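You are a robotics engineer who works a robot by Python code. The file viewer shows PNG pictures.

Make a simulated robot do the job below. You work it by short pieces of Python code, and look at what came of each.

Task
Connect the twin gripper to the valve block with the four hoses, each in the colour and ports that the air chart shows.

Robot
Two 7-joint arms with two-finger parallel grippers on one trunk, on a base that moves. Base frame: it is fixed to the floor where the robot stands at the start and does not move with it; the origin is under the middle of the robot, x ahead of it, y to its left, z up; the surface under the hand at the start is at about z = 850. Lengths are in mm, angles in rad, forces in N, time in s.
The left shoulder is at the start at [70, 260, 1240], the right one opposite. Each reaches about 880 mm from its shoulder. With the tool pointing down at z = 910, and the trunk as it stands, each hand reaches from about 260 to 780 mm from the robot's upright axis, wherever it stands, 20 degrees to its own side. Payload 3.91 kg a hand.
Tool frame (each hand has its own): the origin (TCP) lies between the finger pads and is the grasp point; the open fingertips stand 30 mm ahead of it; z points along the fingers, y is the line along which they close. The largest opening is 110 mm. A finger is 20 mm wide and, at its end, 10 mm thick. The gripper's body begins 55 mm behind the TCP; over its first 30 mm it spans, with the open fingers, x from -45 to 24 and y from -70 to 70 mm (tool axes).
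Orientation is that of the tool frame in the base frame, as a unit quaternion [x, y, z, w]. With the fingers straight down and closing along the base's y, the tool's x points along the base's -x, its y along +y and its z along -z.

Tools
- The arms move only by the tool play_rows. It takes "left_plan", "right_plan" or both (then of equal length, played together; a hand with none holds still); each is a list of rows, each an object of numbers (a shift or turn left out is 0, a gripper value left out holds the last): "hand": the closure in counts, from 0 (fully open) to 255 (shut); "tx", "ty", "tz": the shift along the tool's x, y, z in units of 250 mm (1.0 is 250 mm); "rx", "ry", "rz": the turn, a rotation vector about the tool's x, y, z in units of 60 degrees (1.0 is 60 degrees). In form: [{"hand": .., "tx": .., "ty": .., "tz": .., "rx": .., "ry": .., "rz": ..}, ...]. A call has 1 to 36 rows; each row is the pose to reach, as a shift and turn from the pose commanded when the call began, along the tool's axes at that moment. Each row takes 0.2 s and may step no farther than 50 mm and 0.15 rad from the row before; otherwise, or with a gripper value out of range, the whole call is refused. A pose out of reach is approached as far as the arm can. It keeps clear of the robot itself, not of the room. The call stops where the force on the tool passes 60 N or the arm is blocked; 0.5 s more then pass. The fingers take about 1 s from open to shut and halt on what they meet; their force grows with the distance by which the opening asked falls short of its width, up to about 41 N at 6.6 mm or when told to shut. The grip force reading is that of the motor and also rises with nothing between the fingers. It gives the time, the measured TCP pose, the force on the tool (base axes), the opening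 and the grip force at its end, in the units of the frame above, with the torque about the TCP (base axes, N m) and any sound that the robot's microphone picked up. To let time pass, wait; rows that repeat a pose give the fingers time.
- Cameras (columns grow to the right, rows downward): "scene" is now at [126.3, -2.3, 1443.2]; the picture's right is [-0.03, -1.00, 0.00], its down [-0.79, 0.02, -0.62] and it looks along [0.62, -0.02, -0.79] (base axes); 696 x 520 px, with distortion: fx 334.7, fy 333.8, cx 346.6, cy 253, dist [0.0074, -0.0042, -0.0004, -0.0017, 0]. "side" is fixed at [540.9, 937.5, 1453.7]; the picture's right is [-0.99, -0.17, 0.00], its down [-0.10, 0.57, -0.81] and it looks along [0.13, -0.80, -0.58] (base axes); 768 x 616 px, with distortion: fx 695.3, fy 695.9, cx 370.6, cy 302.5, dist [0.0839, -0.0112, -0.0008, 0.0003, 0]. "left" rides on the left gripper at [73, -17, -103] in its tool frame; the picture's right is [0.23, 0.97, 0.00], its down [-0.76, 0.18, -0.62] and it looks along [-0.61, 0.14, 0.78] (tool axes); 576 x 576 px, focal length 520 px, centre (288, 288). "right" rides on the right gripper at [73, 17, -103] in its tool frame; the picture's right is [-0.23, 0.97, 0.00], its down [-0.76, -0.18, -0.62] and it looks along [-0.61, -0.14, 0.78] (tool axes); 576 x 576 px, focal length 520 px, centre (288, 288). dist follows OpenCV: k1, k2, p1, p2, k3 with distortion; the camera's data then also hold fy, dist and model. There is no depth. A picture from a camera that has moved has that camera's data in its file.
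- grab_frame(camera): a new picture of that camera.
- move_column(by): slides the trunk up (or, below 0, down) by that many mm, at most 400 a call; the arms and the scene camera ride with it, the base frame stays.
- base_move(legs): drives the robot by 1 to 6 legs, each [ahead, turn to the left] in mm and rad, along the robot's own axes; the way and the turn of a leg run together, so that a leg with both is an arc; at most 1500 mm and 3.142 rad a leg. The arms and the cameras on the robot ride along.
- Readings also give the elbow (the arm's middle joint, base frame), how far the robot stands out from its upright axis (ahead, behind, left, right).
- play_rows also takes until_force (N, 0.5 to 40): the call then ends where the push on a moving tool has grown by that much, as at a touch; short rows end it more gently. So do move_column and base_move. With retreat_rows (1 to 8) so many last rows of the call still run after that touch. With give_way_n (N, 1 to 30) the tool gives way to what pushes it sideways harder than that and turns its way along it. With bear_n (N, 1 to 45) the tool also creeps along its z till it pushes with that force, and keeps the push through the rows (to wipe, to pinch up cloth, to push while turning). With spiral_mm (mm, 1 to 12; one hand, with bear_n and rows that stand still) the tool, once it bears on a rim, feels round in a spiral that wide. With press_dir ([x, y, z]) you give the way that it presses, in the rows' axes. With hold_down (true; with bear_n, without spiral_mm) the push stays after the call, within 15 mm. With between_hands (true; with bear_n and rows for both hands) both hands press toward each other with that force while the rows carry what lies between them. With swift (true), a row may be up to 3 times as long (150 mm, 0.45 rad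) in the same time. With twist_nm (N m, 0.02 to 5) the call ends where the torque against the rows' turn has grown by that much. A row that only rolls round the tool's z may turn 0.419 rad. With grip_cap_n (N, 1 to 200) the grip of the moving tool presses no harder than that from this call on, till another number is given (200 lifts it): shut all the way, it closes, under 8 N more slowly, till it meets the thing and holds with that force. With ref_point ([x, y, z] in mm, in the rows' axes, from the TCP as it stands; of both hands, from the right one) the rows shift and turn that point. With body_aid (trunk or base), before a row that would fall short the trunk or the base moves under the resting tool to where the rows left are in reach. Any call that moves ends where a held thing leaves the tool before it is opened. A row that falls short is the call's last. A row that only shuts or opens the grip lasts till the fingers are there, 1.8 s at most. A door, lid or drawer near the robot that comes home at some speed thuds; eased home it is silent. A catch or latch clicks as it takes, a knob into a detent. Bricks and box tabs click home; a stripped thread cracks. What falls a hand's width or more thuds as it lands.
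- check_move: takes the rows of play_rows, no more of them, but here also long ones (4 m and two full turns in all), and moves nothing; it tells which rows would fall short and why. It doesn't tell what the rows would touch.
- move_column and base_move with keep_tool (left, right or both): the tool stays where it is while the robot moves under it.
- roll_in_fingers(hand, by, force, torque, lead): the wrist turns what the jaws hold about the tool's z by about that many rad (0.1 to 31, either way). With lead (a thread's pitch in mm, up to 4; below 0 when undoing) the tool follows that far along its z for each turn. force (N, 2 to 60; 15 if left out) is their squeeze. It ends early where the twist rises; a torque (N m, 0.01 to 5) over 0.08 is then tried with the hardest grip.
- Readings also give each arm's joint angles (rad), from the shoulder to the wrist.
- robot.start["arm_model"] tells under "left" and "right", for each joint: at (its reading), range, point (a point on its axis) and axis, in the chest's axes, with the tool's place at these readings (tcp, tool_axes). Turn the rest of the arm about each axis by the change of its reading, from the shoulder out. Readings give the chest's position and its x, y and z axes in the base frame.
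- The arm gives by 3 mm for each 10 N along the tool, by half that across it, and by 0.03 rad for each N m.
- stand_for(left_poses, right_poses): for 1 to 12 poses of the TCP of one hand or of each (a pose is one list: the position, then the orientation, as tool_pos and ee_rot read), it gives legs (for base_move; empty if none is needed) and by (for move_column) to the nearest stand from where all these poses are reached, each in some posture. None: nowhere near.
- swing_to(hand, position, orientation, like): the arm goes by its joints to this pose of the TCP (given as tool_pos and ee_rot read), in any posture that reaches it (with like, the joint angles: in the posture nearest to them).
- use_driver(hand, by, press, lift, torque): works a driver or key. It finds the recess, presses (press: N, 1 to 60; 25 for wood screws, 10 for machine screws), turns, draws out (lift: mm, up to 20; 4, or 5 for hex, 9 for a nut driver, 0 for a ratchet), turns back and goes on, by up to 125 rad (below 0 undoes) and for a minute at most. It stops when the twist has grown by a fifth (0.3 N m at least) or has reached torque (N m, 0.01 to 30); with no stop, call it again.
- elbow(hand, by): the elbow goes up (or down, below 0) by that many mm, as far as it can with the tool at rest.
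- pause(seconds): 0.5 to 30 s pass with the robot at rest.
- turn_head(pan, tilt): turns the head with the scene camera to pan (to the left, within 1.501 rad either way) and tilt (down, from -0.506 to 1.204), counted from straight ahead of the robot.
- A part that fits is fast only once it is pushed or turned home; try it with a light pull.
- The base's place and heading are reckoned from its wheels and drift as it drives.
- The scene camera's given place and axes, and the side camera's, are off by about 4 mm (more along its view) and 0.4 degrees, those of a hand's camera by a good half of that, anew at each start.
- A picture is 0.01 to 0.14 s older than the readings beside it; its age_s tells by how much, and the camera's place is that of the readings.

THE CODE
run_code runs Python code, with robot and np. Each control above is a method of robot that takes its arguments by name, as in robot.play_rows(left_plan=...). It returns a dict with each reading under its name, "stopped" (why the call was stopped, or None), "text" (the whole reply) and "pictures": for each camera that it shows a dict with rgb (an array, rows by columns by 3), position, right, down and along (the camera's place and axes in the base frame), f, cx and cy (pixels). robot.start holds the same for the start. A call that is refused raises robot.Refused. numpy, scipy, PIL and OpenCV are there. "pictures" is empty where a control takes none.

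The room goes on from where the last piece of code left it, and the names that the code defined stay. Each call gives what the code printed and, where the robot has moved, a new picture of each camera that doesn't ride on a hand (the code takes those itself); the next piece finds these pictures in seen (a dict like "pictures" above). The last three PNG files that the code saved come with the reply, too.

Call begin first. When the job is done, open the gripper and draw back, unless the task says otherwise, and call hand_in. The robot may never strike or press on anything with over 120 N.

Request:
begin()

```text
The code runs in /workdir/runs/start0.
clock: 0.0
left_tool_pos: [523.6, 300.2, 1155.8]
left_ee_rot: [0.001, 1.0, -0.001, 0.0]
left_force: [0.7, -0.4, -0.5]
left_ft_torque: [-0.02, -0.02, 0.04]
left_finger_gap: 109.8
left_gripper_force: 0.1
left_joint angles: [2.211, 0.621, -2.004, 1.73, -1.459, 0.496, 2.594]
left_elbow: [336.2, 459.0, 1423.7]
right_tool_pos: [376.5, -82.4, 1232.7]
right_ee_rot: [0.0, 1.0, 0.0, 0.0]
right_force: [-0.2, 0.2, 0.6]
right_ft_torque: [0.0, 0.02, -0.02]
right_finger_gap: 110.1
right_gripper_force: 0.0
right_joint angles: [2.264, 0.264, -1.491, 2.053, -1.459, 0.71, -2.855]
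right_elbow: [357.2, -329.1, 1480.6]
trunk travel left (down, up): [-750.0, 190.0]
robot x, y, heading: [2.9, 2.1, -0.003]
stands out: [576.0, 284.0, 537.0, 392.0]
chest position: [-0.3, 0.7, 1240.4]
chest axes: [[1.0, 0.0, -0.0002], [0.0, 1.0, -0.0001], [0.0002, 0.0001, 1.0]]
head pan, tilt: [-0.031, 0.902]
at 0 s; pictures: scene, side
```

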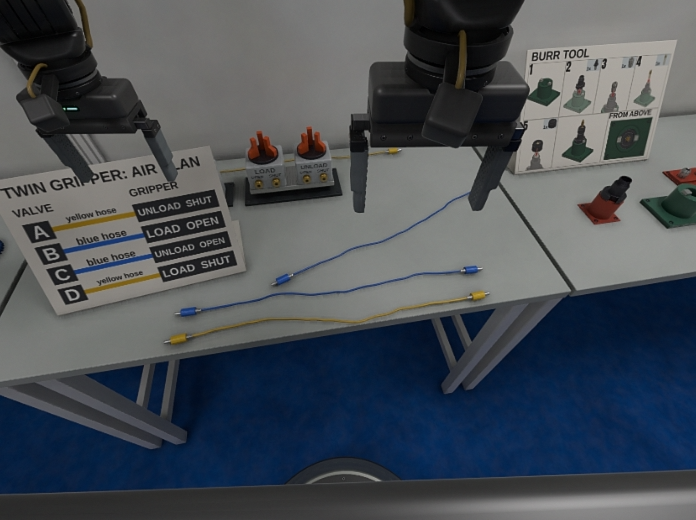

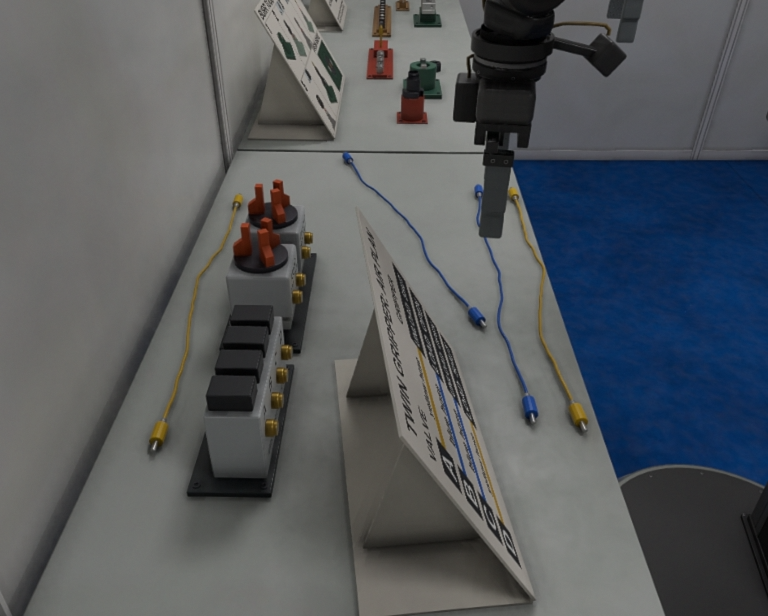

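```python
from PIL import Image
import cv2, json
print(robot.start.keys())
print({k:v for k,v in robot.start.items() if k not in('pictures','text','arm_model')})
print(robot.start['arm_model'])
def save(p,name,scale=1,crop=None):
    im=Image.fromarray(np.asarray(p['rgb'] if isinstance(p,dict) else p).astype(np.uint8))
    if crop: im=im.crop(crop)
    if scale!=1: im=im.resize((int(im.width*scale),int(im.height*scale)),Image.LANCZOS)
    im.save(name)
r=robot.grab_frame(camera='left'); print(r.keys()); print({k:v for k,v in r['pictures']['left'].items() if k!='rgb'})
save(r['pictures']['left'],'l.png',1.5)
r=robot.grab_frame(camera='right'); save(r['pictures']['right'],'r.png',1.5)
r=robot.grab_frame(camera='scene'); save(r['pictures']['scene'],'s.png',3,(0,100,520,380))
```

```text
dict_keys(['stopped', 'text', 'clock', 'left_tool_pos', 'left_ee_rot', 'left_force', 'left_ft_torque', 'left_finger_gap', 'left_gripper_force', 'left_joint angles', 'left_elbow', 'right_tool_pos', 'right_ee_rot', 'right_force', 'right_ft_torque', 'right_finger_gap', 'right_gripper_force', 'right_joint angles', 'right_elbow', 'trunk travel left (down, up)', 'robot x, y, heading', 'stands out', 'chest position', 'chest axes', 'head pan, tilt', 'pictures', 'arm_model'])
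{'stopped': None, 'clock': 0.0, 'left_tool_pos': [523.6, 300.2, 1155.8], 'left_ee_rot': [0.001, 1.0, -0.001, 0.0], 'left_force': [0.7, -0.4, -0.5], 'left_ft_torque': [-0.02, -0.02, 0.04], 'left_finger_gap': 109.8, 'left_gripper_force': 0.1, 'left_joint angles': [2.211, 0.621, -2.004, 1.73, -1.459, 0.496, 2.594], 'left_elbow': [336.2, 459.0, 1423.7], 'right_tool_pos': [376.5, -82.4, 1232.7], 'right_ee_rot': [0.0, 1.0, 0.0, 0.0], 'right_force': [-0.2, 0.2, 0.6], 'right_ft_torque': [0.0, 0.02, -0.02], 'right_finger_gap': 110.1, 'right_gripper_force': 0.0, 'right_joint angles': [2.264, 0.264, -1.491, 2.053, -1.459, 0.71, -2.855], 'right_elbow': [357.2, -329.1, 1480.6], 'trunk travel left (down, up)': [-750.0, 190.0], 'robot x, y, heading': [2.9, 2.1, -0.003], 'stands out': [576.0, 284.0, 537.0, 392.0], 'chest position': [-0.3, 0.7, 1240.4], 'chest axes': [[1.0, 0.0, -0.0002], [0.0, 1.0, -0.0001], [0.0002, 0.0001, 1.0]], 'head pan, tilt': [-0.031, 0.902]}
{'left': {'at': [2.21151, 0.62186, -2.00416, 1.72962, -1.45997, 0.49637, 2.59304], 'range': [[-1.15192, 2.96706], [-0.40143, 2.56563], [-2.56563, 2.56563], [0.03491, 2.51327], [-1.46608, 1.46608], [-2.00713, 2.00713], [-3.00197, 3.00197]], 'point': [[69.8, 187.7, 0.1], [69.8, 260.0, 0.1], [143.7, 326.2, 55.3], [337.2, 457.6, 183.4], [491.2, 281.4, 175.6], [522.8, 300.7, 107.4], [522.8, 300.7, 52.4]], 'axis': [[0.0, -1.0, -0.0001], [-0.5979, -0.0001, 0.8016], [-0.6515, -0.5826, -0.486], [0.3465, 0.3414, -0.8737], [-0.7501, -0.4586, -0.4766], [-0.5216, 0.8532, -0.0001], [-0.0004, -0.0002, 1.0]], 'slides': [False, False, False, False, False, False, False], 'tcp': [522.8, 300.7, -82.6], 'tool_axes': [[-1.0, -0.0001, -0.0004], [-0.0001, 1.0, 0.0002], [0.0004, 0.0002, -1.0]]}, 'right': {'at': [2.26352, 0.26424, -1.49034, 2.05216,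 -1.45997, 0.71035, -2.85518], 'range': [[-1.15192, 2.96706], [-0.40143, 2.56563], [-2.56563, 2.56563], [0.03491, 2.51327], [-1.46608, 1.46608], [-2.00713, 2.00713], [-3.00197, 3.00197]], 'point': [[69.8, -187.9, 0.1], [69.8, -260.3, 0.1], [154.1, -289.9, 70.1], [355.4, -329.3, 240.5], [328.8, -96.7, 241.4], [377.3, -82.4, 182.6], [377.3, -82.3, 127.6]], 'axis': [[0.0, -1.0, -0.0001], [0.6388, 0.0001, -0.7694], [0.7426, -0.2613, 0.6166], [-0.6529, -0.0777, 0.7534], [0.7272, 0.2138, 0.6522], [-0.2827, 0.9592, 0.0008], [0.0, 0.0008, -1.0]], 'slides': [False, False, False, False, False, False, False], 'tcp': [377.3, -82.2, -7.4], 'tool_axes': [[-1.0, -0.0003, 0.0], [-0.0003, 1.0, 0.0008], [0.0, 0.0008, -1.0]]}}
dict_keys(['stopped', 'text', 'taken', 'pictures'])
{'position': array([ 449.1,  284.6, 1258.9]), 'right': array([-2.272e-01,  9.738e-01,  2.000e-04]), 'down': array([0.7617, 0.1776, 0.6231]), 'along': array([ 0.6068,  0.1417, -0.7821]), 'f': 520.3, 'cx': 288.0, 'cy': 288.0, 'age_s': 0.051}
at 0 s; pictures: l.png, r.png, s.png
```

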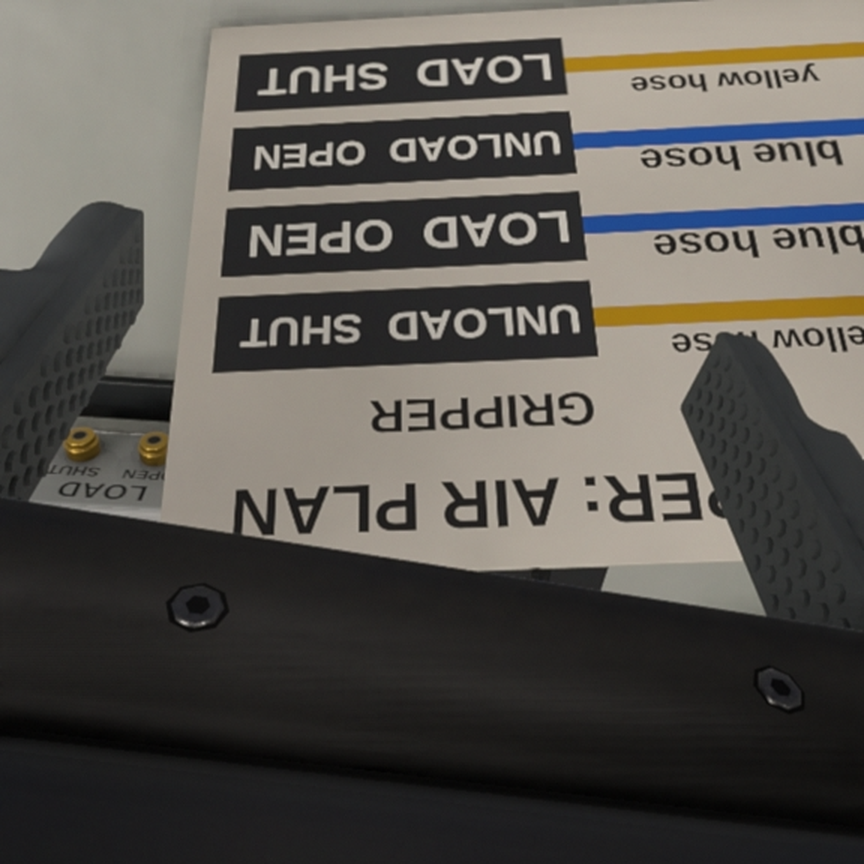

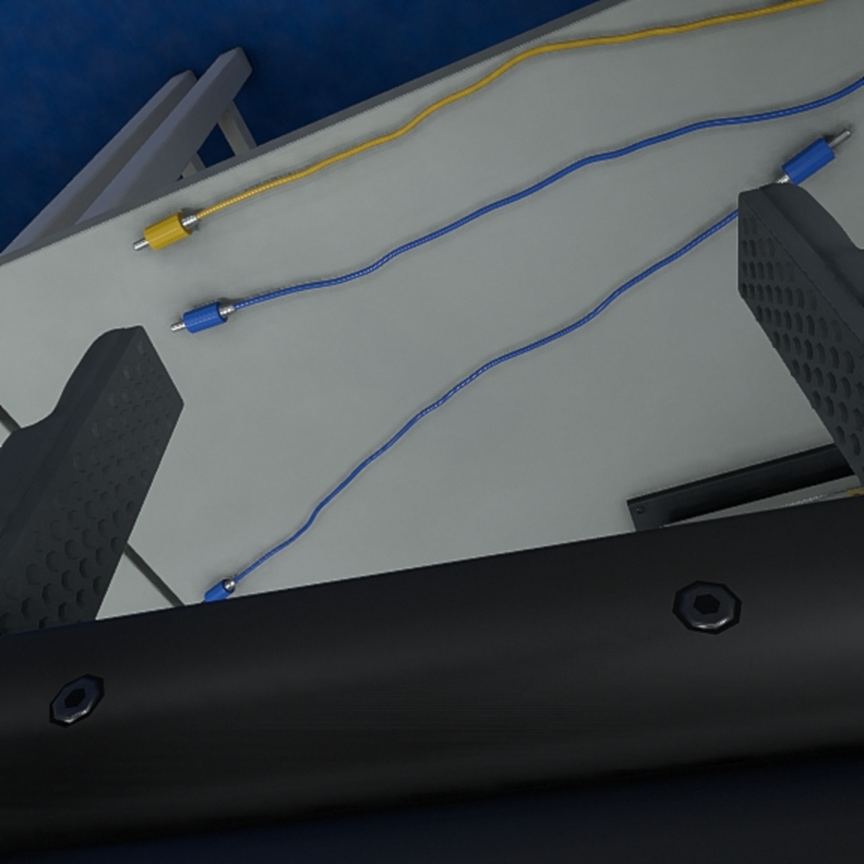

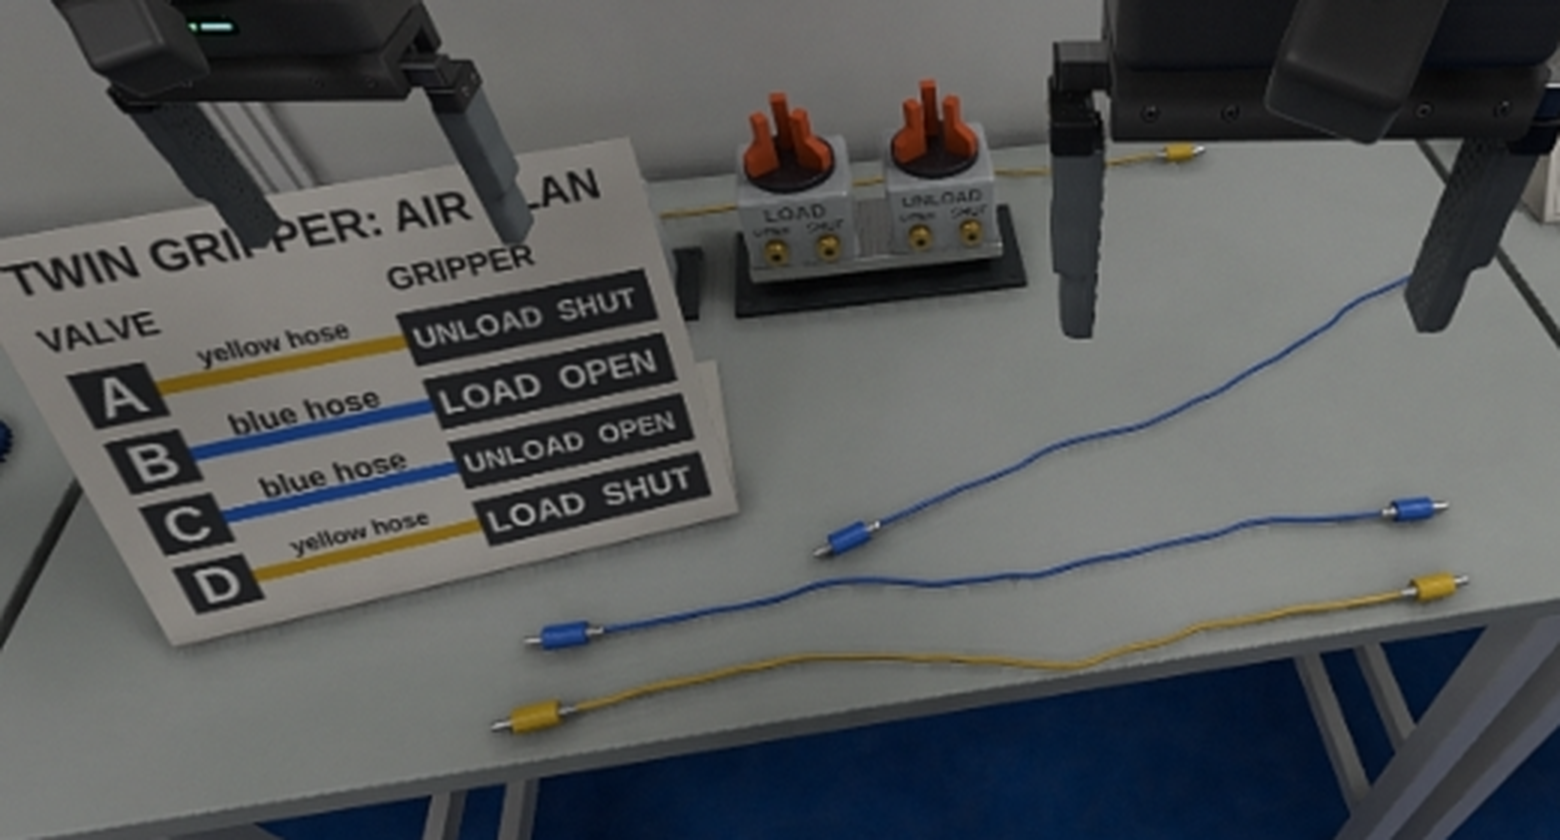

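```python
from scipy.spatial.transform import Rotation as Rot
from PIL import ImageDraw
np.set_printoptions(precision=3,suppress=True,linewidth=160)
def grab(c): return robot.grab_frame(camera=c)['pictures'][c]
def Kd(p):
    K=np.array([[p['f'],0,p['cx']],[0,p.get('fy',p['f']),p['cy']],[0,0,1.]])
    d=np.array(p.get('dist',[0,0,0,0,0]),float)
    return K,d
def Rc(p): return np.array([p['right'],p['down'],p['along']],float)
def ray(p,uv):
    K,d=Kd(p)
    n=cv2.undistortPoints(np.array([[uv]],float),K,d)[0,0]
    v=Rc(p).T@np.array([n[0],n[1],1.]); return np.array(p['position'],float),v/np.linalg.norm(v)
def onz(p,uv,z):
    o,v=ray(p,uv); return o+v*(z-o[2])/v[2]
def proj(p,X):
    K,d=Kd(p); X=np.atleast_2d(np.array(X,float))
    Xc=(X-np.array(p['position']))@Rc(p).T
    return cv2.projectPoints(Xc.reshape(-1,1,3),np.zeros(3),np.zeros(3),K,d)[0].reshape(-1,2)
def tri(obs):
    A=np.zeros((3,3));b=np.zeros(3)
    for p,uv in obs:
        o,v=ray(p,uv);M=np.eye(3)-np.outer(v,v);A+=M;b+=M@o
    X=np.linalg.solve(A,b)
    return X,[float(np.linalg.norm(np.cross(X-ray(p,uv)[0],ray(p,uv)[1]))) for p,uv in obs]
def zoom(p,name,crop,scale,grid=20,pts=None):
    im=Image.fromarray(np.asarray(p['rgb']).astype(np.uint8)).crop(crop)
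    im=im.resize((int(im.width*scale),int(im.height*scale)),Image.BICUBIC)
    dr=ImageDraw.Draw(im)
    if grid:
        for x in range((crop[0]//grid+1)*grid,crop[2],grid):
            X=(x+.5-crop[0])*scale; dr.line([X,0,X,8],fill=(255,0,0)); dr.text((X+2,8),str(x),fill=(255,0,0))
        for y in range((crop[1]//grid+1)*grid,crop[3],grid):
            Y=(y+.5-crop[1])*scale; dr.line([0,Y,8,Y],fill=(255,0,0)); dr.text((10,Y-5),str(y),fill=(255,0,0))
    if pts is not None:
        for u,v in pts:
            X=(u+.5-crop[0])*scale;Y=(v+.5-crop[1])*scale
            dr.line([X-5,Y,X+5,Y],fill=(255,0,255));dr.line([X,Y-5,X,Y+5],fill=(255,0,255))
    im.save(name)
S0=grab('scene');D0=grab('side')
print({k:v for k,v in D0.items() if k!='rgb'})
zoom(D0,'a.png',(130,170,400,510),4)
zoom(S0,'b.png',(200,110,420,230),6)
zoom(D0,'c.png',(320,130,620,616),2.5)
```

```text
{'position': array([ 540.9,  937.5, 1453.7]), 'right': array([-0.986, -0.166,  0.   ]), 'down': array([-0.096,  0.573, -0.814]), 'along': array([ 0.135, -0.803, -0.581]), 'f': 695.3, 'cx': 370.6, 'cy': 302.5, 'fy': 695.9, 'dist': array([ 0.084, -0.011, -0.001,  0.   ,  0.   ]), 'model': 'radial', 'age_s': 0.022}
at 0 s; pictures: a.png, b.png, c.png
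```

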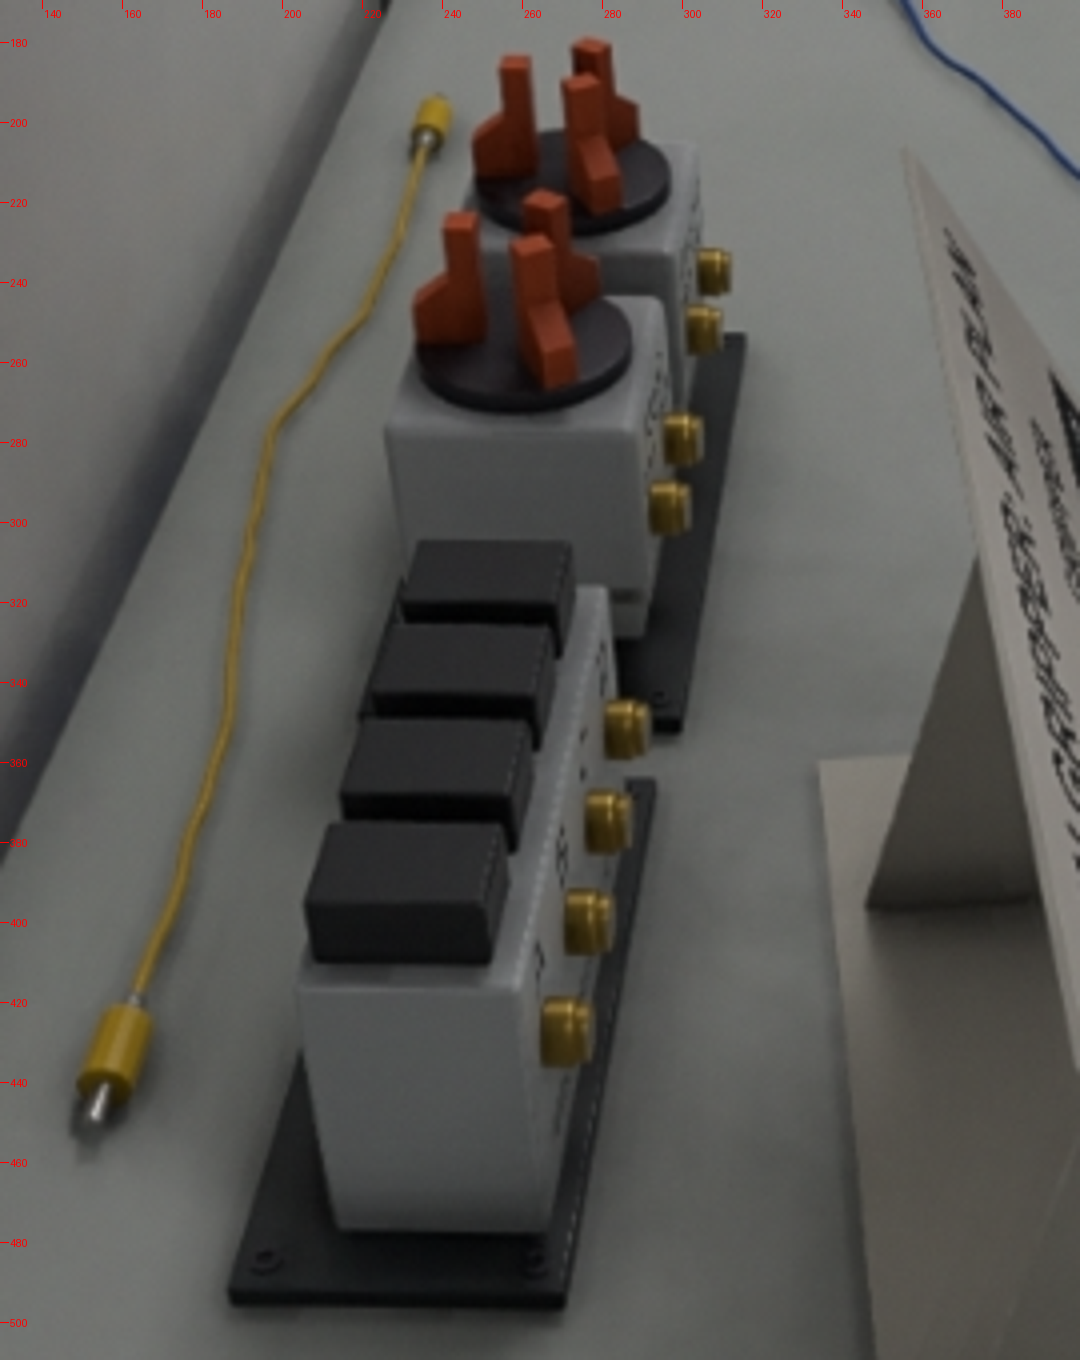

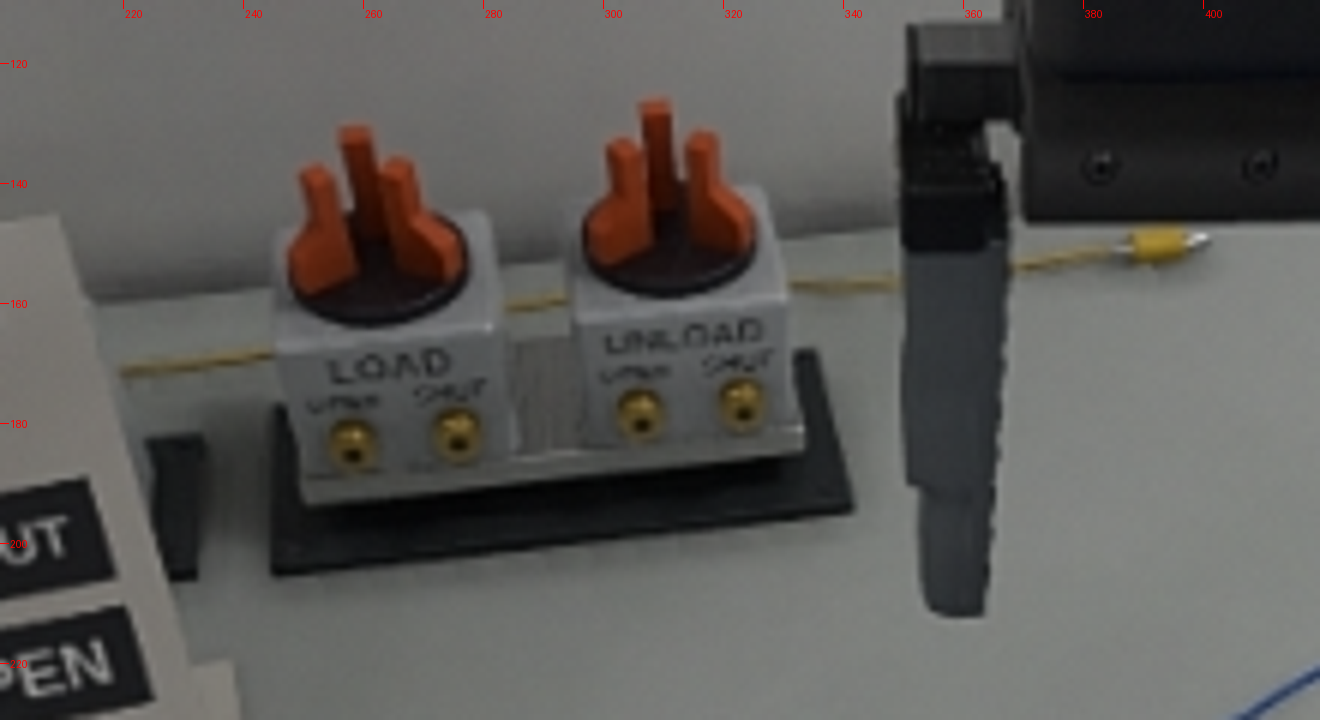

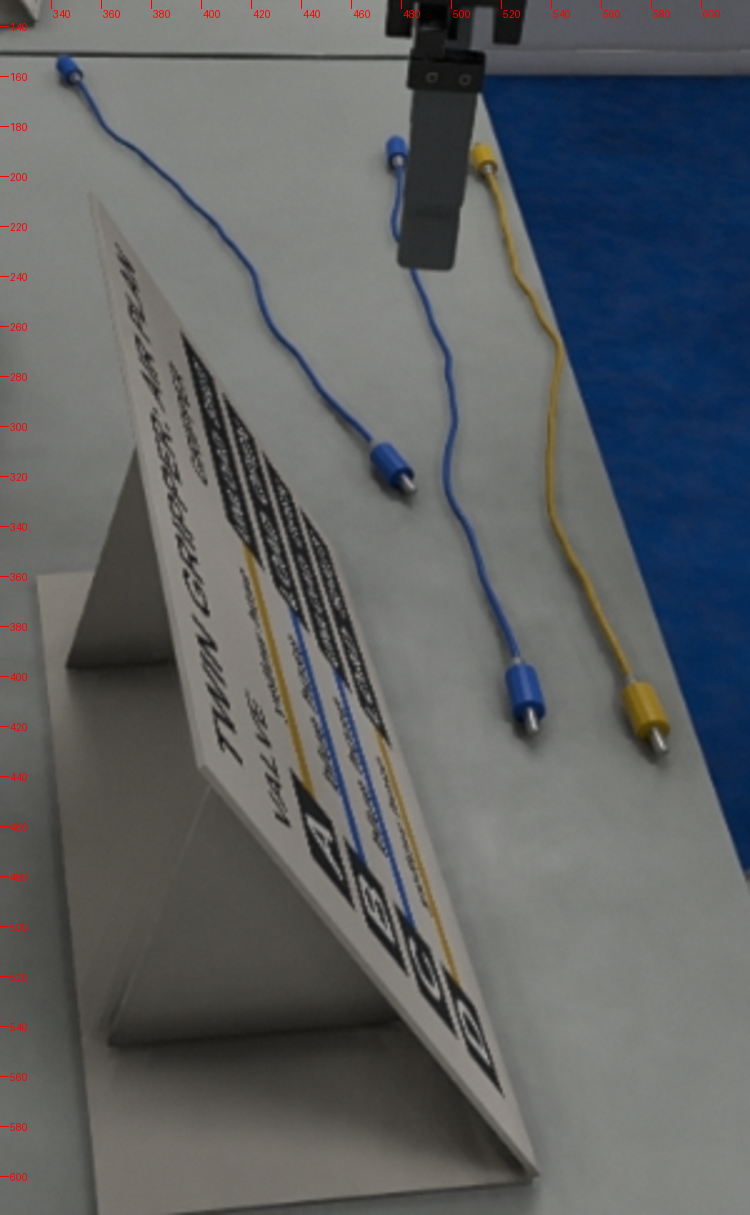

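```python
def T(name,s,d):
    X,e=tri([(S0,s),(D0,d)]); print(name,X.round(0),np.round(e,1)); return X
T('LOAD OPEN',(257.8,184.3),(301.5,296))
T('LOAD SHUT',(275.3,182.5),(304.5,279))
T('UNL OPEN',(305.8,179),(309.5,251.5))
T('UNL SHUT',(323,177.3),(311.5,237))
T('Y1 left plug',(178.5,338.5),(578,412))
T('Y1 right plug',(478,295),(513,192))
T('B1 left plug',(188,311.5),(529,405))
T('B1 right plug',(471,269.5),(478,189))
T('B2 left plug',(283,279),(476,316))
T('Y2 right plug',(392,150),(237,199))
T('sign top right',(209.5,146),(356,206))
T('sign bot left',(58,315),(535,599))
T('sign foot back right',(238,220),(334,360))
T('gripper plate front left',(244.5,205),(300,352))
T('gripper plate front right',(341.5,194.5),(316,253))
T('valve plate front right',(232,206),(293,365))
for n,uv in dict(y2l=(158,432),b2r=(347,157),vplFL=(271,496),vplBL=(187,495),signfootBL=(358,615),wall1=(100,440),wall2=(225,165),edge1=(660,600),edge2=(515,170)).items(): print(n,onz(D0,uv,853).round(0))
for uv in [(294,351.5),(287,375),(283,400),(277,427)]: print('valve port',onz(D0,uv,912).round(0),onz(D0,uv,900).round(0))
print('sign top left',onz(D0,(399,436),1030))
```

```text
LOAD OPEN [761. 191. 913.] [0.1 0.1]
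LOAD SHUT [767. 150. 913.] [0.1 0.1]
UNL OPEN [778.  77. 913.] [0. 0.]
UNL SHUT [784.  35. 912.] [0.6 0.6]
Y1 left plug [396. 298. 859.] [1. 1.]
Y1 right plug [ 473. -281.  857.] [1.7 1.7]
B1 left plug [452. 296. 859.] [1.4 1.4]
B1 right plug [ 538. -284.  856.] [2.3 2.3]
B2 left plug [524. 119. 855.] [0.3 0.3]
Y2 right plug [ 974. -164.  858.] [2.8 2.8]
sign top right [ 676.  234. 1078.] [0.6 0.6]
sign bot left [454. 547. 855.] [0. 0.]
sign foot back right [706. 244. 851.] [1.3 1.3]
gripper plate front left [755. 236. 852.] [0.2 0.2]
gripper plate front right [789. -11. 854.] [2.8 2.8]
valve plate front right [755. 267. 853.] [2.6 2.6]
y2l [882. 406. 853.]
b2r [ 815. -400.  853.]
vplFL [726. 475. 853.]
vplBL [814. 487. 853.]
signfootBL [611. 589. 853.]
wall1 [942. 428. 853.]
wall2 [1052. -318.  853.]
edge1 [342. 526. 853.]
edge2 [ 470. -391.  853.]
valve port [742. 306. 912.] [746. 292. 900.]
valve port [739. 349. 912.] [743. 336. 900.]
valve port [732. 390. 912.] [736. 378. 900.]
valve port [727. 432. 912.] [731. 420. 900.]
sign top left [ 584.686  535.128 1030.   ]
at 0 s; pictures: none, as the robot has not moved
```

```python
import time
ST=dict(robot.start)
def upd(r):
    for k,v in r.items():
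        if k not in('pictures',): ST[k]=v
    return r
def pose(h): return np.array(ST[h+'_tool_pos'],float),Rot.from_quat(ST[h+'_ee_rot']).as_matrix()
TH=np.radians(8.4); O=np.zeros(3)
def Rz(a): return Rot.from_rotvec([0,0,a]).as_matrix()
def W(p): return Rz(TH)@np.array(p,float)+O      # table -> base
def Tb(p): return Rz(TH).T@(np.array(p,float)-O) # base -> table
def ori(yaw=0,pitch=0,roll=0):
    # tool down, tool x along table yaw (deg). pitch>0: hand body leans toward tool +x. roll>0: body leans toward tool +y
    R0=np.array([[1,0,0],[0,-1,0],[0,0,-1.]])
    return Rz(TH+np.radians(yaw))@R0@Rot.from_rotvec([np.radians(roll),0,0]).as_matrix()@Rot.from_rotvec([0,-np.radians(pitch),0]).as_matrix()
def Q(R): return Rot.from_matrix(R).as_quat().tolist()
def P7(p,R): return list(map(float,p))+Q(R)
print(Tb(-ori(0,15)[:,2]),Tb(-ori(0,0,15)[:,2]),Tb(ori(0,0,0)[:,1]))
for n,p in dict(LO=[761,191,913],LS=[767,150,913],UO=[778,77,913],US=[784,35,912],V4=[742,306,912],V1=[727,432,912],Y1L=[396,298,859],Y1R=[473,-281,857],B1L=[452,296,859],B1R=[538,-284,856],B2L=[524,119,855],B2R=[815,-400,853],Y2L=[882,406,853],Y2R=[974,-164,858],sTR=[676,234,1078],sBL=[454,547,855],sTL=onz(D0,(399,436),1078),rib1=onz(D0,(346,396),853),rib2=onz(D0,(363,547),853)).items(): print(n,Tb(p).round(0))
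print('jaw',Tb(tri([(S0,(258.5,131)),(D0,(244.5,224))])[0]))
print('body corner',Tb(tri([(S0,(245.5,166)),(D0,(288,276))])[0]))
L=[P7(W([435,237,880]),ori(90)),P7(W([930,273,880]),ori(90)),P7(W([755,321,935]),ori(0,10)),P7(W([755,194,935]),ori(0,10))]
Rr=[P7(W([427,-347,880]),ori(-90)),P7(W([938,-304,880]),ori(-90)),P7(W([755,78,935]),ori(0,0)),P7(W([750,-510,880]),ori(-60))]
r=robot.stand_for(left_poses=L,right_poses=Rr);print(r['text'])
```

```text
[0.259 0.    0.966] [ 0.    -0.259  0.966] [-0. -1.  0.]
LO [781.  78. 913.]
LS [781.  36. 913.]
UO [781. -37. 913.]
US [781. -80. 912.]
V4 [779. 194. 912.]
V1 [782. 321. 912.]
Y1L [435. 237. 859.]
Y1R [ 427. -347.  857.]
B1L [490. 227. 859.]
B1R [ 491. -360.  856.]
B2L [536.  41. 855.]
B2R [ 748. -515.  853.]
Y2L [932. 273. 853.]
Y2R [ 940. -305.  858.]
sTR [ 703.  133. 1078.]
sBL [529. 475. 855.]
sTL [ 658.  490. 1078.]
rib1 [715. 209. 853.]
rib2 [688. 424. 853.]
jaw [ 851.389   54.806 1009.483]
body corner [794.36   96.277 957.94 ]
legs: [[0.0, 0.38], [403.9, 0.0], [0.0, -0.38]]
by: 100.0
at 0 s; pictures: scene, side
```

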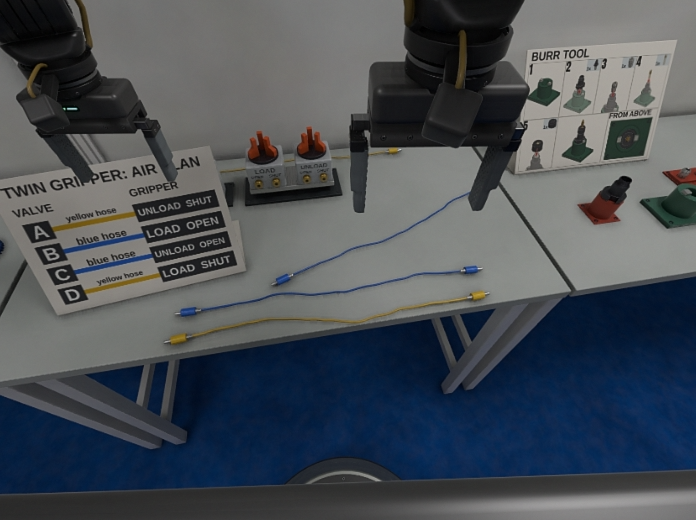

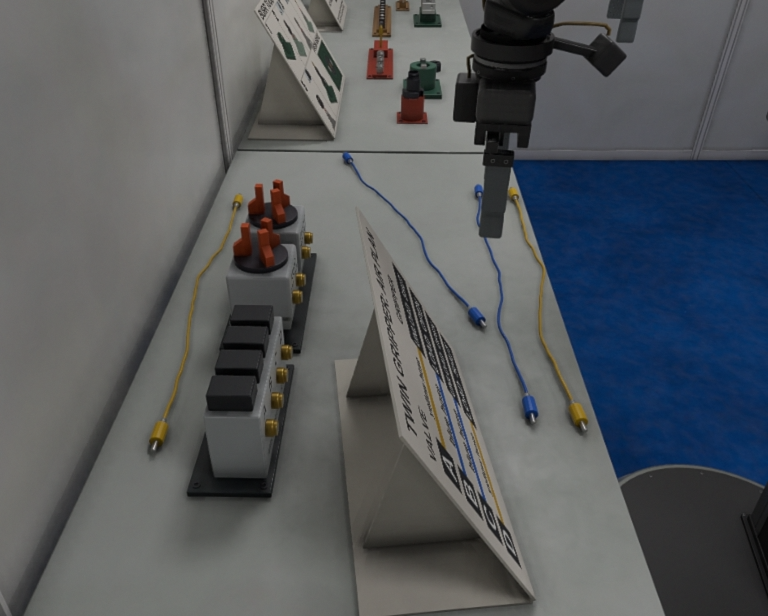

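```python
from scipy.optimize import least_squares
AM=robot.start['arm_model']
def fk(h,q,links=False):
    m=AM[h];R=np.eye(3);t=np.zeros(3);pts=[]
    for i in range(7):
        a=np.array(m['axis'][i]);a=a/np.linalg.norm(a);p=np.array(m['point'][i])
        pts.append(R@p+t)
        Ri=Rot.from_rotvec(a*(q[i]-m['at'][i])).as_matrix()
        t=R@(p-Ri@p)+t;R=R@Ri
    P=R@np.array(m['tcp'])+t;Rt=R@np.array(m['tool_axes']).T
    return (P,Rt,np.array(pts)) if links else (P,Rt)
def ik(h,p,R,q0=None,tries=6,seed=0,margin=0.03):
    m=AM[h];rg=np.array(m['range']);lo=rg[:,0]+margin;hi=rg[:,1]-margin
    rng=np.random.default_rng(seed);best=None
    for k in range(tries):
        s=np.array(q0 if q0 is not None else m['at'],float) if k==0 else rng.uniform(lo,hi)
        s=np.clip(s,lo+1e-3,hi-1e-3)
        def f(q):
            P,Rt=fk(h,q);return np.r_[P-p,200*Rot.from_matrix(Rt@R.T).as_rotvec(),0.02*(q-s)]
        r=least_squares(f,s,bounds=(lo,hi),max_nfev=60)
        e=np.linalg.norm(r.fun[:6])
        if best is None or e<best[0]: best=(e,r.x)
        if e<0.5:break
    return best
for h in('left','right'):
    P,Rt,pts=fk(h,AM[h]['at'],True);print(np.linalg.norm(np.diff(np.vstack([pts,P]),axis=0),axis=1))
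tests=[('left','Y1L',[435,237,880],ori(90)),('left','B2L',[536,41,880],ori(115)),('left','Y2L',[932,273,880],ori(90)),('left','Y2Lr',[932,273,880],ori(90,0,-12)),('left','VA',[760,321,935],ori(0,10)),('left','VD',[760,194,935],ori(0,10)),
('right','Y1R',[427,-347,880],ori(-90)),('right','Y2R',[940,-305,880],ori(-90)),('right','Y2Rr',[940,-305,880],ori(-90,0,12)),('right','LO',[760,78,935],ori(0,0)),('right','B2R',[748,-515,880],ori(-65))]
t0=time.time()
for bu,bv,cz in[(150,30,1240),(220,30,1240),(220,30,1140),(270,30,1240)]:
    out=[]
    for h,n,p,R in tests:
        e,q=ik(h,np.array(p)-[bu,bv,cz],Rz(-TH)@R,tries=3);out.append('%s:%.0f'%(n,e))
    print(bu,bv,cz,out,time.time()-t0)
```

```text
[ 72.3   113.537 266.679 234.144  77.603  55.    135.   ]
[ 72.4   113.502 266.665 234.118  77.551  55.    135.   ]
150 30 1240 ['Y1L:10', 'B2L:0', 'Y2L:48', 'Y2Lr:18', 'VA:0', 'VD:0', 'Y1R:71', 'Y2R:55', 'Y2Rr:24', 'LO:104', 'B2R:3'] 2.665189027786255
220 30 1240 ['Y1L:50', 'B2L:0', 'Y2L:5', 'Y2Lr:0', 'VA:0', 'VD:0', 'Y1R:52', 'Y2R:12', 'Y2Rr:3', 'LO:93', 'B2R:81'] 4.948694944381714
220 30 1140 ['Y1L:89', 'B2L:0', 'Y2L:1', 'Y2Lr:0', 'VA:0', 'VD:0', 'Y1R:235', 'Y2R:8', 'Y2Rr:8', 'LO:71', 'B2R:66'] 7.580915451049805
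270 30 1240 ['Y1L:76', 'B2L:0', 'Y2L:0', 'Y2Lr:0', 'VA:0', 'VD:0', 'Y1R:57', 'Y2R:0', 'Y2Rr:33', 'LO:104', 'B2R:87'] 10.803147792816162
at 0 s; pictures: none, as the robot has not moved
```

```python
def rod(a,t):
    K=np.array([[0,-a[2],a[1]],[a[2],0,-a[0]],[-a[1],a[0],0]]);return np.eye(3)+np.sin(t)*K+(1-np.cos(t))*K@K
AX={h:np.array([np.array(a)/np.linalg.norm(a) for a in AM[h]['axis']]) for h in AM}
def fkj(h,q):
    m=AM[h];R=np.eye(3);t=np.zeros(3);pts=[];axs=[]
    for i in range(7):
        a=AX[h][i];p=np.array(m['point'][i]);pts.append(R@p+t);axs.append(R@a)
        Ri=rod(a,q[i]-m['at'][i]);t=R@(p-Ri@p)+t;R=R@Ri
    P=R@np.array(m['tcp'])+t;Rt=R@np.array(m['tool_axes']).T
    pts=np.array(pts);axs=np.array(axs)
    return P,Rt,pts,np.vstack([np.cross(axs,P-pts).T,200*axs.T])
def ik1(h,p,R,s,margin=0.03):
    rg=np.array(AM[h]['range']);lo=rg[:,0]+margin;hi=rg[:,1]-margin
    s=np.clip(s,lo+1e-3,hi-1e-3)
    def f(q):
        P,Rt,_,_=fkj(h,q);return np.r_[P-p,200*Rot.from_matrix(Rt@R.T).as_rotvec(),0.3*(q-s)]
    def J(q): return np.vstack([fkj(h,q)[3],0.3*np.eye(7)])
    r=least_squares(f,s,J,bounds=(lo,hi),max_nfev=80)
    return np.linalg.norm(r.fun[:6]),r.x
def ik(h,p,R,tries=8,seed=0):
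    rng=np.random.default_rng(seed);best=None
    for k in range(tries):
        s=np.array([1.6,0.5,-1.0,1.5,-0.7,0.5,[0,-2,2][k%3]])+(rng.normal(0,.6,7) if k>2 else 0)
        e,q=ik1(h,p,R,s)
        if best is None or e<best[0]: best=(e,q)
        if e<0.5:break
    return best
t0=time.time()
for bu,bv,cz in[(150,30,1240),(220,30,1240),(220,30,1340),(250,30,1240)]:
    print(bu,bv,cz)
    for h,n,p,R in tests:
        e,q=ik(h,np.array(p)-[bu,bv,cz],Rz(-TH)@R);print('  ',n,round(e),q.round(2),(fkj(h,q)[2][3]+[bu,bv,cz]).round(0))
print(time.time()-t0)
```

```text
150 30 1240
   Y1L 10 [ 1.8   0.19 -2.54  2.48 -0.73 -0.47  1.95] [ 591.  346. 1299.]
   B2L 0 [ 1.43  0.01 -1.75  1.88 -1.44 -0.19  2.31] [ 594.  264. 1183.]
   Y2L 31 [ 1.25 -0.02 -0.01  0.18  0.   -1.33 -1.55] [ 588.  281. 1149.]
   Y2Lr 3 [ 1.23 -0.02 -0.01  0.18 -0.   -1.2  -1.54] [ 587.  281. 1144.]
   VA 0 [ 1.69  0.34 -2.13  1.04 -1.31  0.47 -0.89] [ 584.  392. 1268.]
   VD 0 [ 1.69  0.11 -2.13  1.   -1.27  0.53 -0.68] [ 598.  304. 1269.]
   Y1R 1 [ 1.84  1.05 -2.54  2.48 -0.97 -0.45  1.22] [ 423. -549. 1271.]
   Y2R 39 [ 1.25  0.1   0.03  0.18 -0.   -1.3  -1.67] [ 587. -268. 1150.]
   Y2Rr 12 [ 1.23  0.1   0.06  0.18 -0.   -1.17 -1.69] [ 585. -270. 1145.]
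   LO 1 [ 1.7  -0.37 -2.33  0.77 -1.02  0.64 -0.29] [ 564.  -72. 1264.]
   B2R 0 [ 1.51  0.71 -1.97  0.71 -1.23  0.3  -0.37] [ 525. -454. 1209.]
220 30 1240
   Y1L 50 [ 1.69  0.1  -2.54  2.48 -0.74 -0.45  2.05] [ 668.  310. 1259.]
   B2L 0 [ 1.44 -0.07 -1.82  2.1  -1.43 -0.23  2.6 ] [ 661.  234. 1185.]
   Y2L 0 [ 0.98 -0.03 -0.04  0.73  0.11 -1.72 -1.64] [ 622.  278. 1056.]
   Y2Lr 0 [ 1.42  0.24 -1.64  0.68 -1.2  -0.1   0.44] [ 660.  351. 1183.]
   VA 0 [ 1.63  0.56 -1.86  1.46 -1.44  0.22 -0.68] [ 626.  465. 1253.]
   VD 0 [ 1.63  0.3  -1.85  1.43 -1.39  0.25 -0.45] [ 660.  373. 1254.]
   Y1R 37 [ 1.77  1.25 -2.54  2.48 -0.95 -0.43  1.02] [ 429. -583. 1242.]
   Y2R 0 [ 1.29  0.18 -0.11  0.06 -0.63 -1.31 -1.1 ] [ 657. -295. 1168.]
   Y2Rr 0 [ 1.44  0.32 -1.73  0.55 -1.15  0.05  0.26] [ 655. -321. 1187.]
   LO 0 [ 1.65 -0.2  -1.9   1.15 -1.28  0.21 -0.21] [ 655. -127. 1259.]
   B2R 0 [ 1.43  0.99 -1.69  1.19 -1.33  0.01 -0.23] [ 521. -529. 1204.]
220 30 1340
   Y1L 0 [ 1.14  0.34 -2.17  2.43 -1.4  -0.83  2.15] [ 614.  394. 1171.]
   B2L 0 [ 1.16 -0.02 -1.85  1.86 -1.44 -0.47  2.34] [ 632.  251. 1181.]
   Y2L 5 [ 1.09 -0.02 -0.01  0.18 -0.   -1.26 -1.54] [ 639.  281. 1192.]
   Y2Lr 0 [ 1.3   0.06 -2.11  0.36 -0.9   0.29  0.54] [ 651.  286. 1224.]
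   VA 0 [ 1.47  0.51 -1.94  1.32 -1.26  0.15 -0.75] [ 632.  448. 1295.]
   VD 0 [ 1.47  0.25 -1.94  1.28 -1.25  0.17 -0.53] [ 660.  356. 1291.]
   Y1R 0 [ 0.84  1.23 -1.76  2.37 -1.04 -0.77  0.95] [ 403. -576. 1231.]
   Y2R 13 [ 1.09  0.1   0.05  0.18 -0.   -1.23 -1.68] [ 638. -270. 1194.]
   Y2Rr 0 [ 1.31  0.16 -2.43  0.34 -0.68  0.55  0.68] [ 648. -269. 1220.]
   LO 0 [ 1.46 -0.25 -2.    0.97 -1.18  0.13 -0.31] [ 646. -111. 1286.]
   B2R 0 [ 1.25  0.88 -1.75  1.   -1.1   0.06 -0.29] [ 538. -504. 1252.]
250 30 1240
   Y1L 66 [ 1.63  0.03 -2.54  2.48 -0.76 -0.46  2.12] [ 699.  284. 1237.]
   B2L 0 [ 1.46 -0.13 -1.86  2.18 -1.41 -0.25  2.74] [ 688.  212. 1189.]
   Y2L 0 [ 1.5   0.1  -2.07  0.51 -1.24  0.4   0.5 ] [ 697.  300. 1199.]
   Y2Lr 0 [ 1.41  0.36 -1.6   0.97 -1.24 -0.19  0.58] [ 680.  393. 1181.]
   VA 0 [ 1.63  0.62 -1.83  1.62 -1.44  0.18 -0.58] [ 645.  486. 1251.]
   VD 0 [ 1.61  0.35 -1.81  1.58 -1.41  0.2  -0.34] [ 686.  391. 1249.]
   Y1R 50 [ 1.73  1.37 -2.54  2.48 -0.94 -0.44  0.9 ] [ 416. -597. 1230.]
   Y2R 0 [ 1.53  0.19 -2.38  0.51 -1.06  0.66  0.52] [ 694. -281. 1202.]
   Y2Rr 0 [ 1.41  0.47 -1.61  0.88 -1.2  -0.12  0.39] [ 666. -376. 1184.]
   LO 0 [ 1.64 -0.16 -1.85  1.3  -1.31  0.14 -0.1 ] [ 688. -140. 1258.]
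   B2R 0 [ 1.39  1.08 -1.63  1.34 -1.34 -0.03 -0.17] [ 523. -549. 1201.]
5.950525999069214
at 0 s; pictures: none, as the robot has not moved
```

```python
def brief(r):
    upd(r)
    s='t=%.1f stopped=%s'%(r.get('clock',-1),r.get('stopped'))
    for h in('left','right'):
        if h+'_tool_pos' in r: s+='\n %s T%s F%s gap %.1f gf %.1f elbowT %s'%(h,Tb(r[h+'_tool_pos']).round(1),(Rz(-TH)@np.array(r[h+'_force'])).round(1),r[h+'_finger_gap'],r[h+'_gripper_force'],Tb(r[h+'_elbow']).round(0))
    print(s)
    return r
r=brief(robot.move_column(by=100));print(r['text'])
r=brief(robot.base_move(legs=[[0,0.25],[140,0],[0,TH-0.25+0.003]]));print(r['text'])
```

```text
t=1.8 stopped=None
 left T[ 562.5  219.9 1256.8] F[-0.4 -0.8 -0.5] gap 109.8 gf 0.1 elbowT [ 397.  400. 1521.]
 right T[ 362.7 -136.1 1331.9] F[-0.1 -0.4 -0.1] gap 110.1 gf 0.1 elbowT [ 305. -375. 1576.]
clock: 1.8
left_tool_pos: [524.3, 299.7, 1256.8]
left_ee_rot: [0.001, 1.0, -0.001, 0.0]
left_force: [-0.3, -0.9, -0.5]
left_ft_torque: [-0.02, 0.05, 0.0]
left_finger_gap: 109.8
left_gripper_force: 0.1
left_joint angles: [2.217, 0.62, -2.005, 1.726, -1.463, 0.503, 2.59]
left_elbow: [334.7, 454.2, 1521.3]
right_tool_pos: [378.7, -81.7, 1331.9]
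right_ee_rot: [0.0, 1.0, 0.0, 0.0]
right_force: [0.0, -0.4, -0.1]
right_ft_torque: [-0.01, 0.0, 0.01]
right_finger_gap: 110.1
right_gripper_force: 0.1
right_joint angles: [2.267, 0.264, -1.489, 2.044, -1.464, 0.716, -2.864]
right_elbow: [356.6, -326.8, 1575.5]
trunk travel left (down, up): [-850.0, 90.0]
robot x, y, heading: [2.9, 2.1, -0.003]
stands out: [577.0, 284.0, 537.0, 391.0]
chest position: [0.3, 0.0, 1336.6]
chest axes: [[1.0, 0.0, -0.0008], [0.0, 1.0, -0.0002], [0.0008, 0.0002, 1.0]]
head pan, tilt: [-0.031, 0.902]
t=5.3 stopped=None
 left T[ 665.5  308.4 1256.8] F[-1.   0.1  0.3] gap 109.8 gf 0.0 elbowT [ 482.  466. 1522.]
 right T[ 515.9  -72.3 1332.7] F[-0.  -0.3  0. ] gap 110.1 gf 0.0 elbowT [ 492. -319. 1578.]
clock: 5.3
left_tool_pos: [613.3, 402.3, 1256.8]
left_ee_rot: [-0.069, 0.998, 0.0, 0.0]
left_force: [-1.0, 0.0, 0.3]
left_ft_torque: [0.0, -0.01, 0.01]
left_finger_gap: 109.8
left_gripper_force: 0.0
left_joint angles: [2.217, 0.62, -2.004, 1.726, -1.466, 0.501, 2.59]
left_elbow: [408.5, 531.6, 1522.0]
right_tool_pos: [520.9, 3.8, 1332.7]
right_ee_rot: [-0.068, 0.998, 0.001, 0.0]
right_force: [0.0, -0.3, 0.0]
right_ft_torque: [0.01, 0.01, 0.02]
right_finger_gap: 110.1
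right_gripper_force: 0.0
right_joint angles: [2.269, 0.265, -1.487, 2.046, -1.466, 0.717, -2.862]
right_elbow: [533.0, -243.7, 1577.6]
trunk travel left (down, up): [-847.0, 93.0]
robot x, y, heading: [137.3, 32.5, 0.143]
stands out: [576.0, 284.0, 537.0, 392.0]
chest position: [137.3, 33.6, 1336.3]
chest axes: [[0.9905, 0.1373, -0.0003], [-0.1373, 0.9905, -0.0001], [0.0003, 0.0001, 1.0]]
head pan, tilt: [-0.031, 0.902]
at 5 s; pictures: scene, side
```

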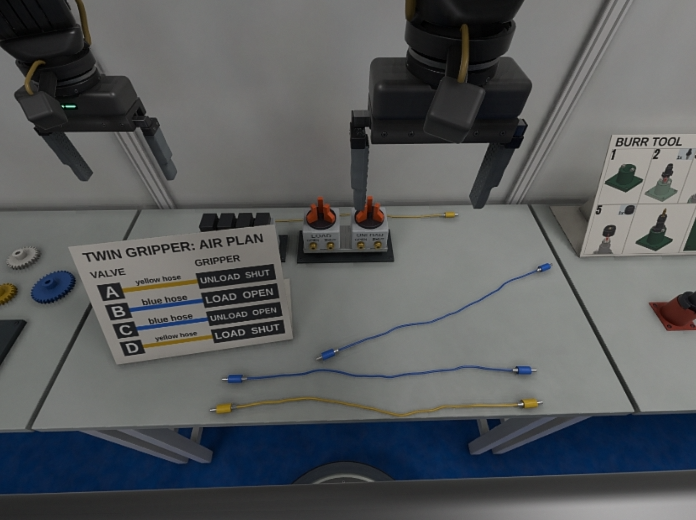

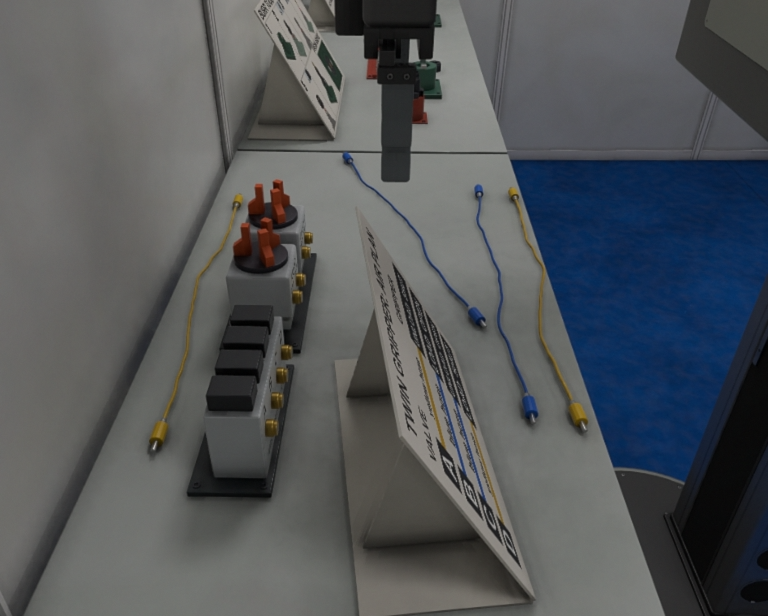

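```python
def onplane(p,uv,axis,val):
    o,v=ray(p,uv);o=Tb(o);v=Rz(-TH)@v
    return o+v*(val-o[axis])/v[axis]
D=seen['side'];S=seen['scene']
for uv in[(675,515),(720,380),(765,240),(677,60),(766,150)]: print(uv,onplane(D,uv,1,100).round(0),onplane(D,uv,1,200).round(0))
for uv in [(35,430),(634,413)]: print('edge',Tb(onz(S,uv,850)).round(0))
for uv in [(140,210),(527,205)]: print('back',Tb(onz(S,uv,850)).round(0))
for n,s,d in[('LO',(313.5,246.5),(301.5,296)),('Y1R',(531,403.5),(513,192)),('Y1L',(223,408),(578,412)),('B2R',(544,267),(347,157)),('Y2R',(451,214),(237,199))]:
    X,e=tri([(S,s),(D,d)]);print(n,Tb(X).round(0),np.round(e,1))
```

```text
(675, 515) [192. 100. 502.] [256. 200. 629.]
(720, 380) [202. 100. 794.] [265. 200. 882.]
(765, 240) [ 214.  100. 1018.] [ 275.  200. 1076.]
(677, 60) [ 371.  100. 1230.] [ 411.  200. 1260.]
(766, 150) [ 250.  100. 1132.] [ 307.  200. 1175.]
edge [416. 577. 850.]
edge [ 398. -545.  850.]
back [993. 580. 850.]
back [ 969. -554.  850.]
LO [784.  70. 909.] [2.3 2.3]
Y1R [ 424. -354.  854.] [2.3 2.3]
Y1L [437. 236. 859.] [0.7 0.7]
B2R [ 746. -514.  851.] [2.9 2.9]
Y2R [ 944. -322.  850.] [2.1 2.1]
at 5 s; pictures: none, as the robot has not moved
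```

```python
r=brief(robot.base_move(legs=[[90,0]]));print(r['robot x, y, heading'],r['chest position'],r['chest axes'])
r=brief(robot.turn_head(pan=0,tilt=1.0))
```

```text
t=7.1 stopped=None
 left T[ 759.6  307.9 1255.9] F[ 1.  -0.6  0.2] gap 109.8 gf 0.2 elbowT [ 568.  466. 1522.]
 right T[ 610.3  -73.6 1331.6] F[ 0.  -0.4  0.4] gap 110.1 gf 0.0 elbowT [ 583. -320. 1579.]
[229.6, 46.3, 0.135] [229.5, 45.9, 1335.4] [[0.9906, 0.1365, -0.0025], [-0.1365, 0.9906, -0.0002], [0.0024, 0.0005, 1.0]]
t=8.1 stopped=None
 left T[ 757.6  307.1 1256. ] F[-0.3  0.2  1.2] gap 109.8 gf 0.1 elbowT [ 572.  467. 1523.]
 right T[ 608.7  -73.1 1333.3] F[0.  0.1 0.1] gap 110.1 gf 0.1 elbowT [ 583. -320. 1579.]
at 8 s; pictures: scene, side
```

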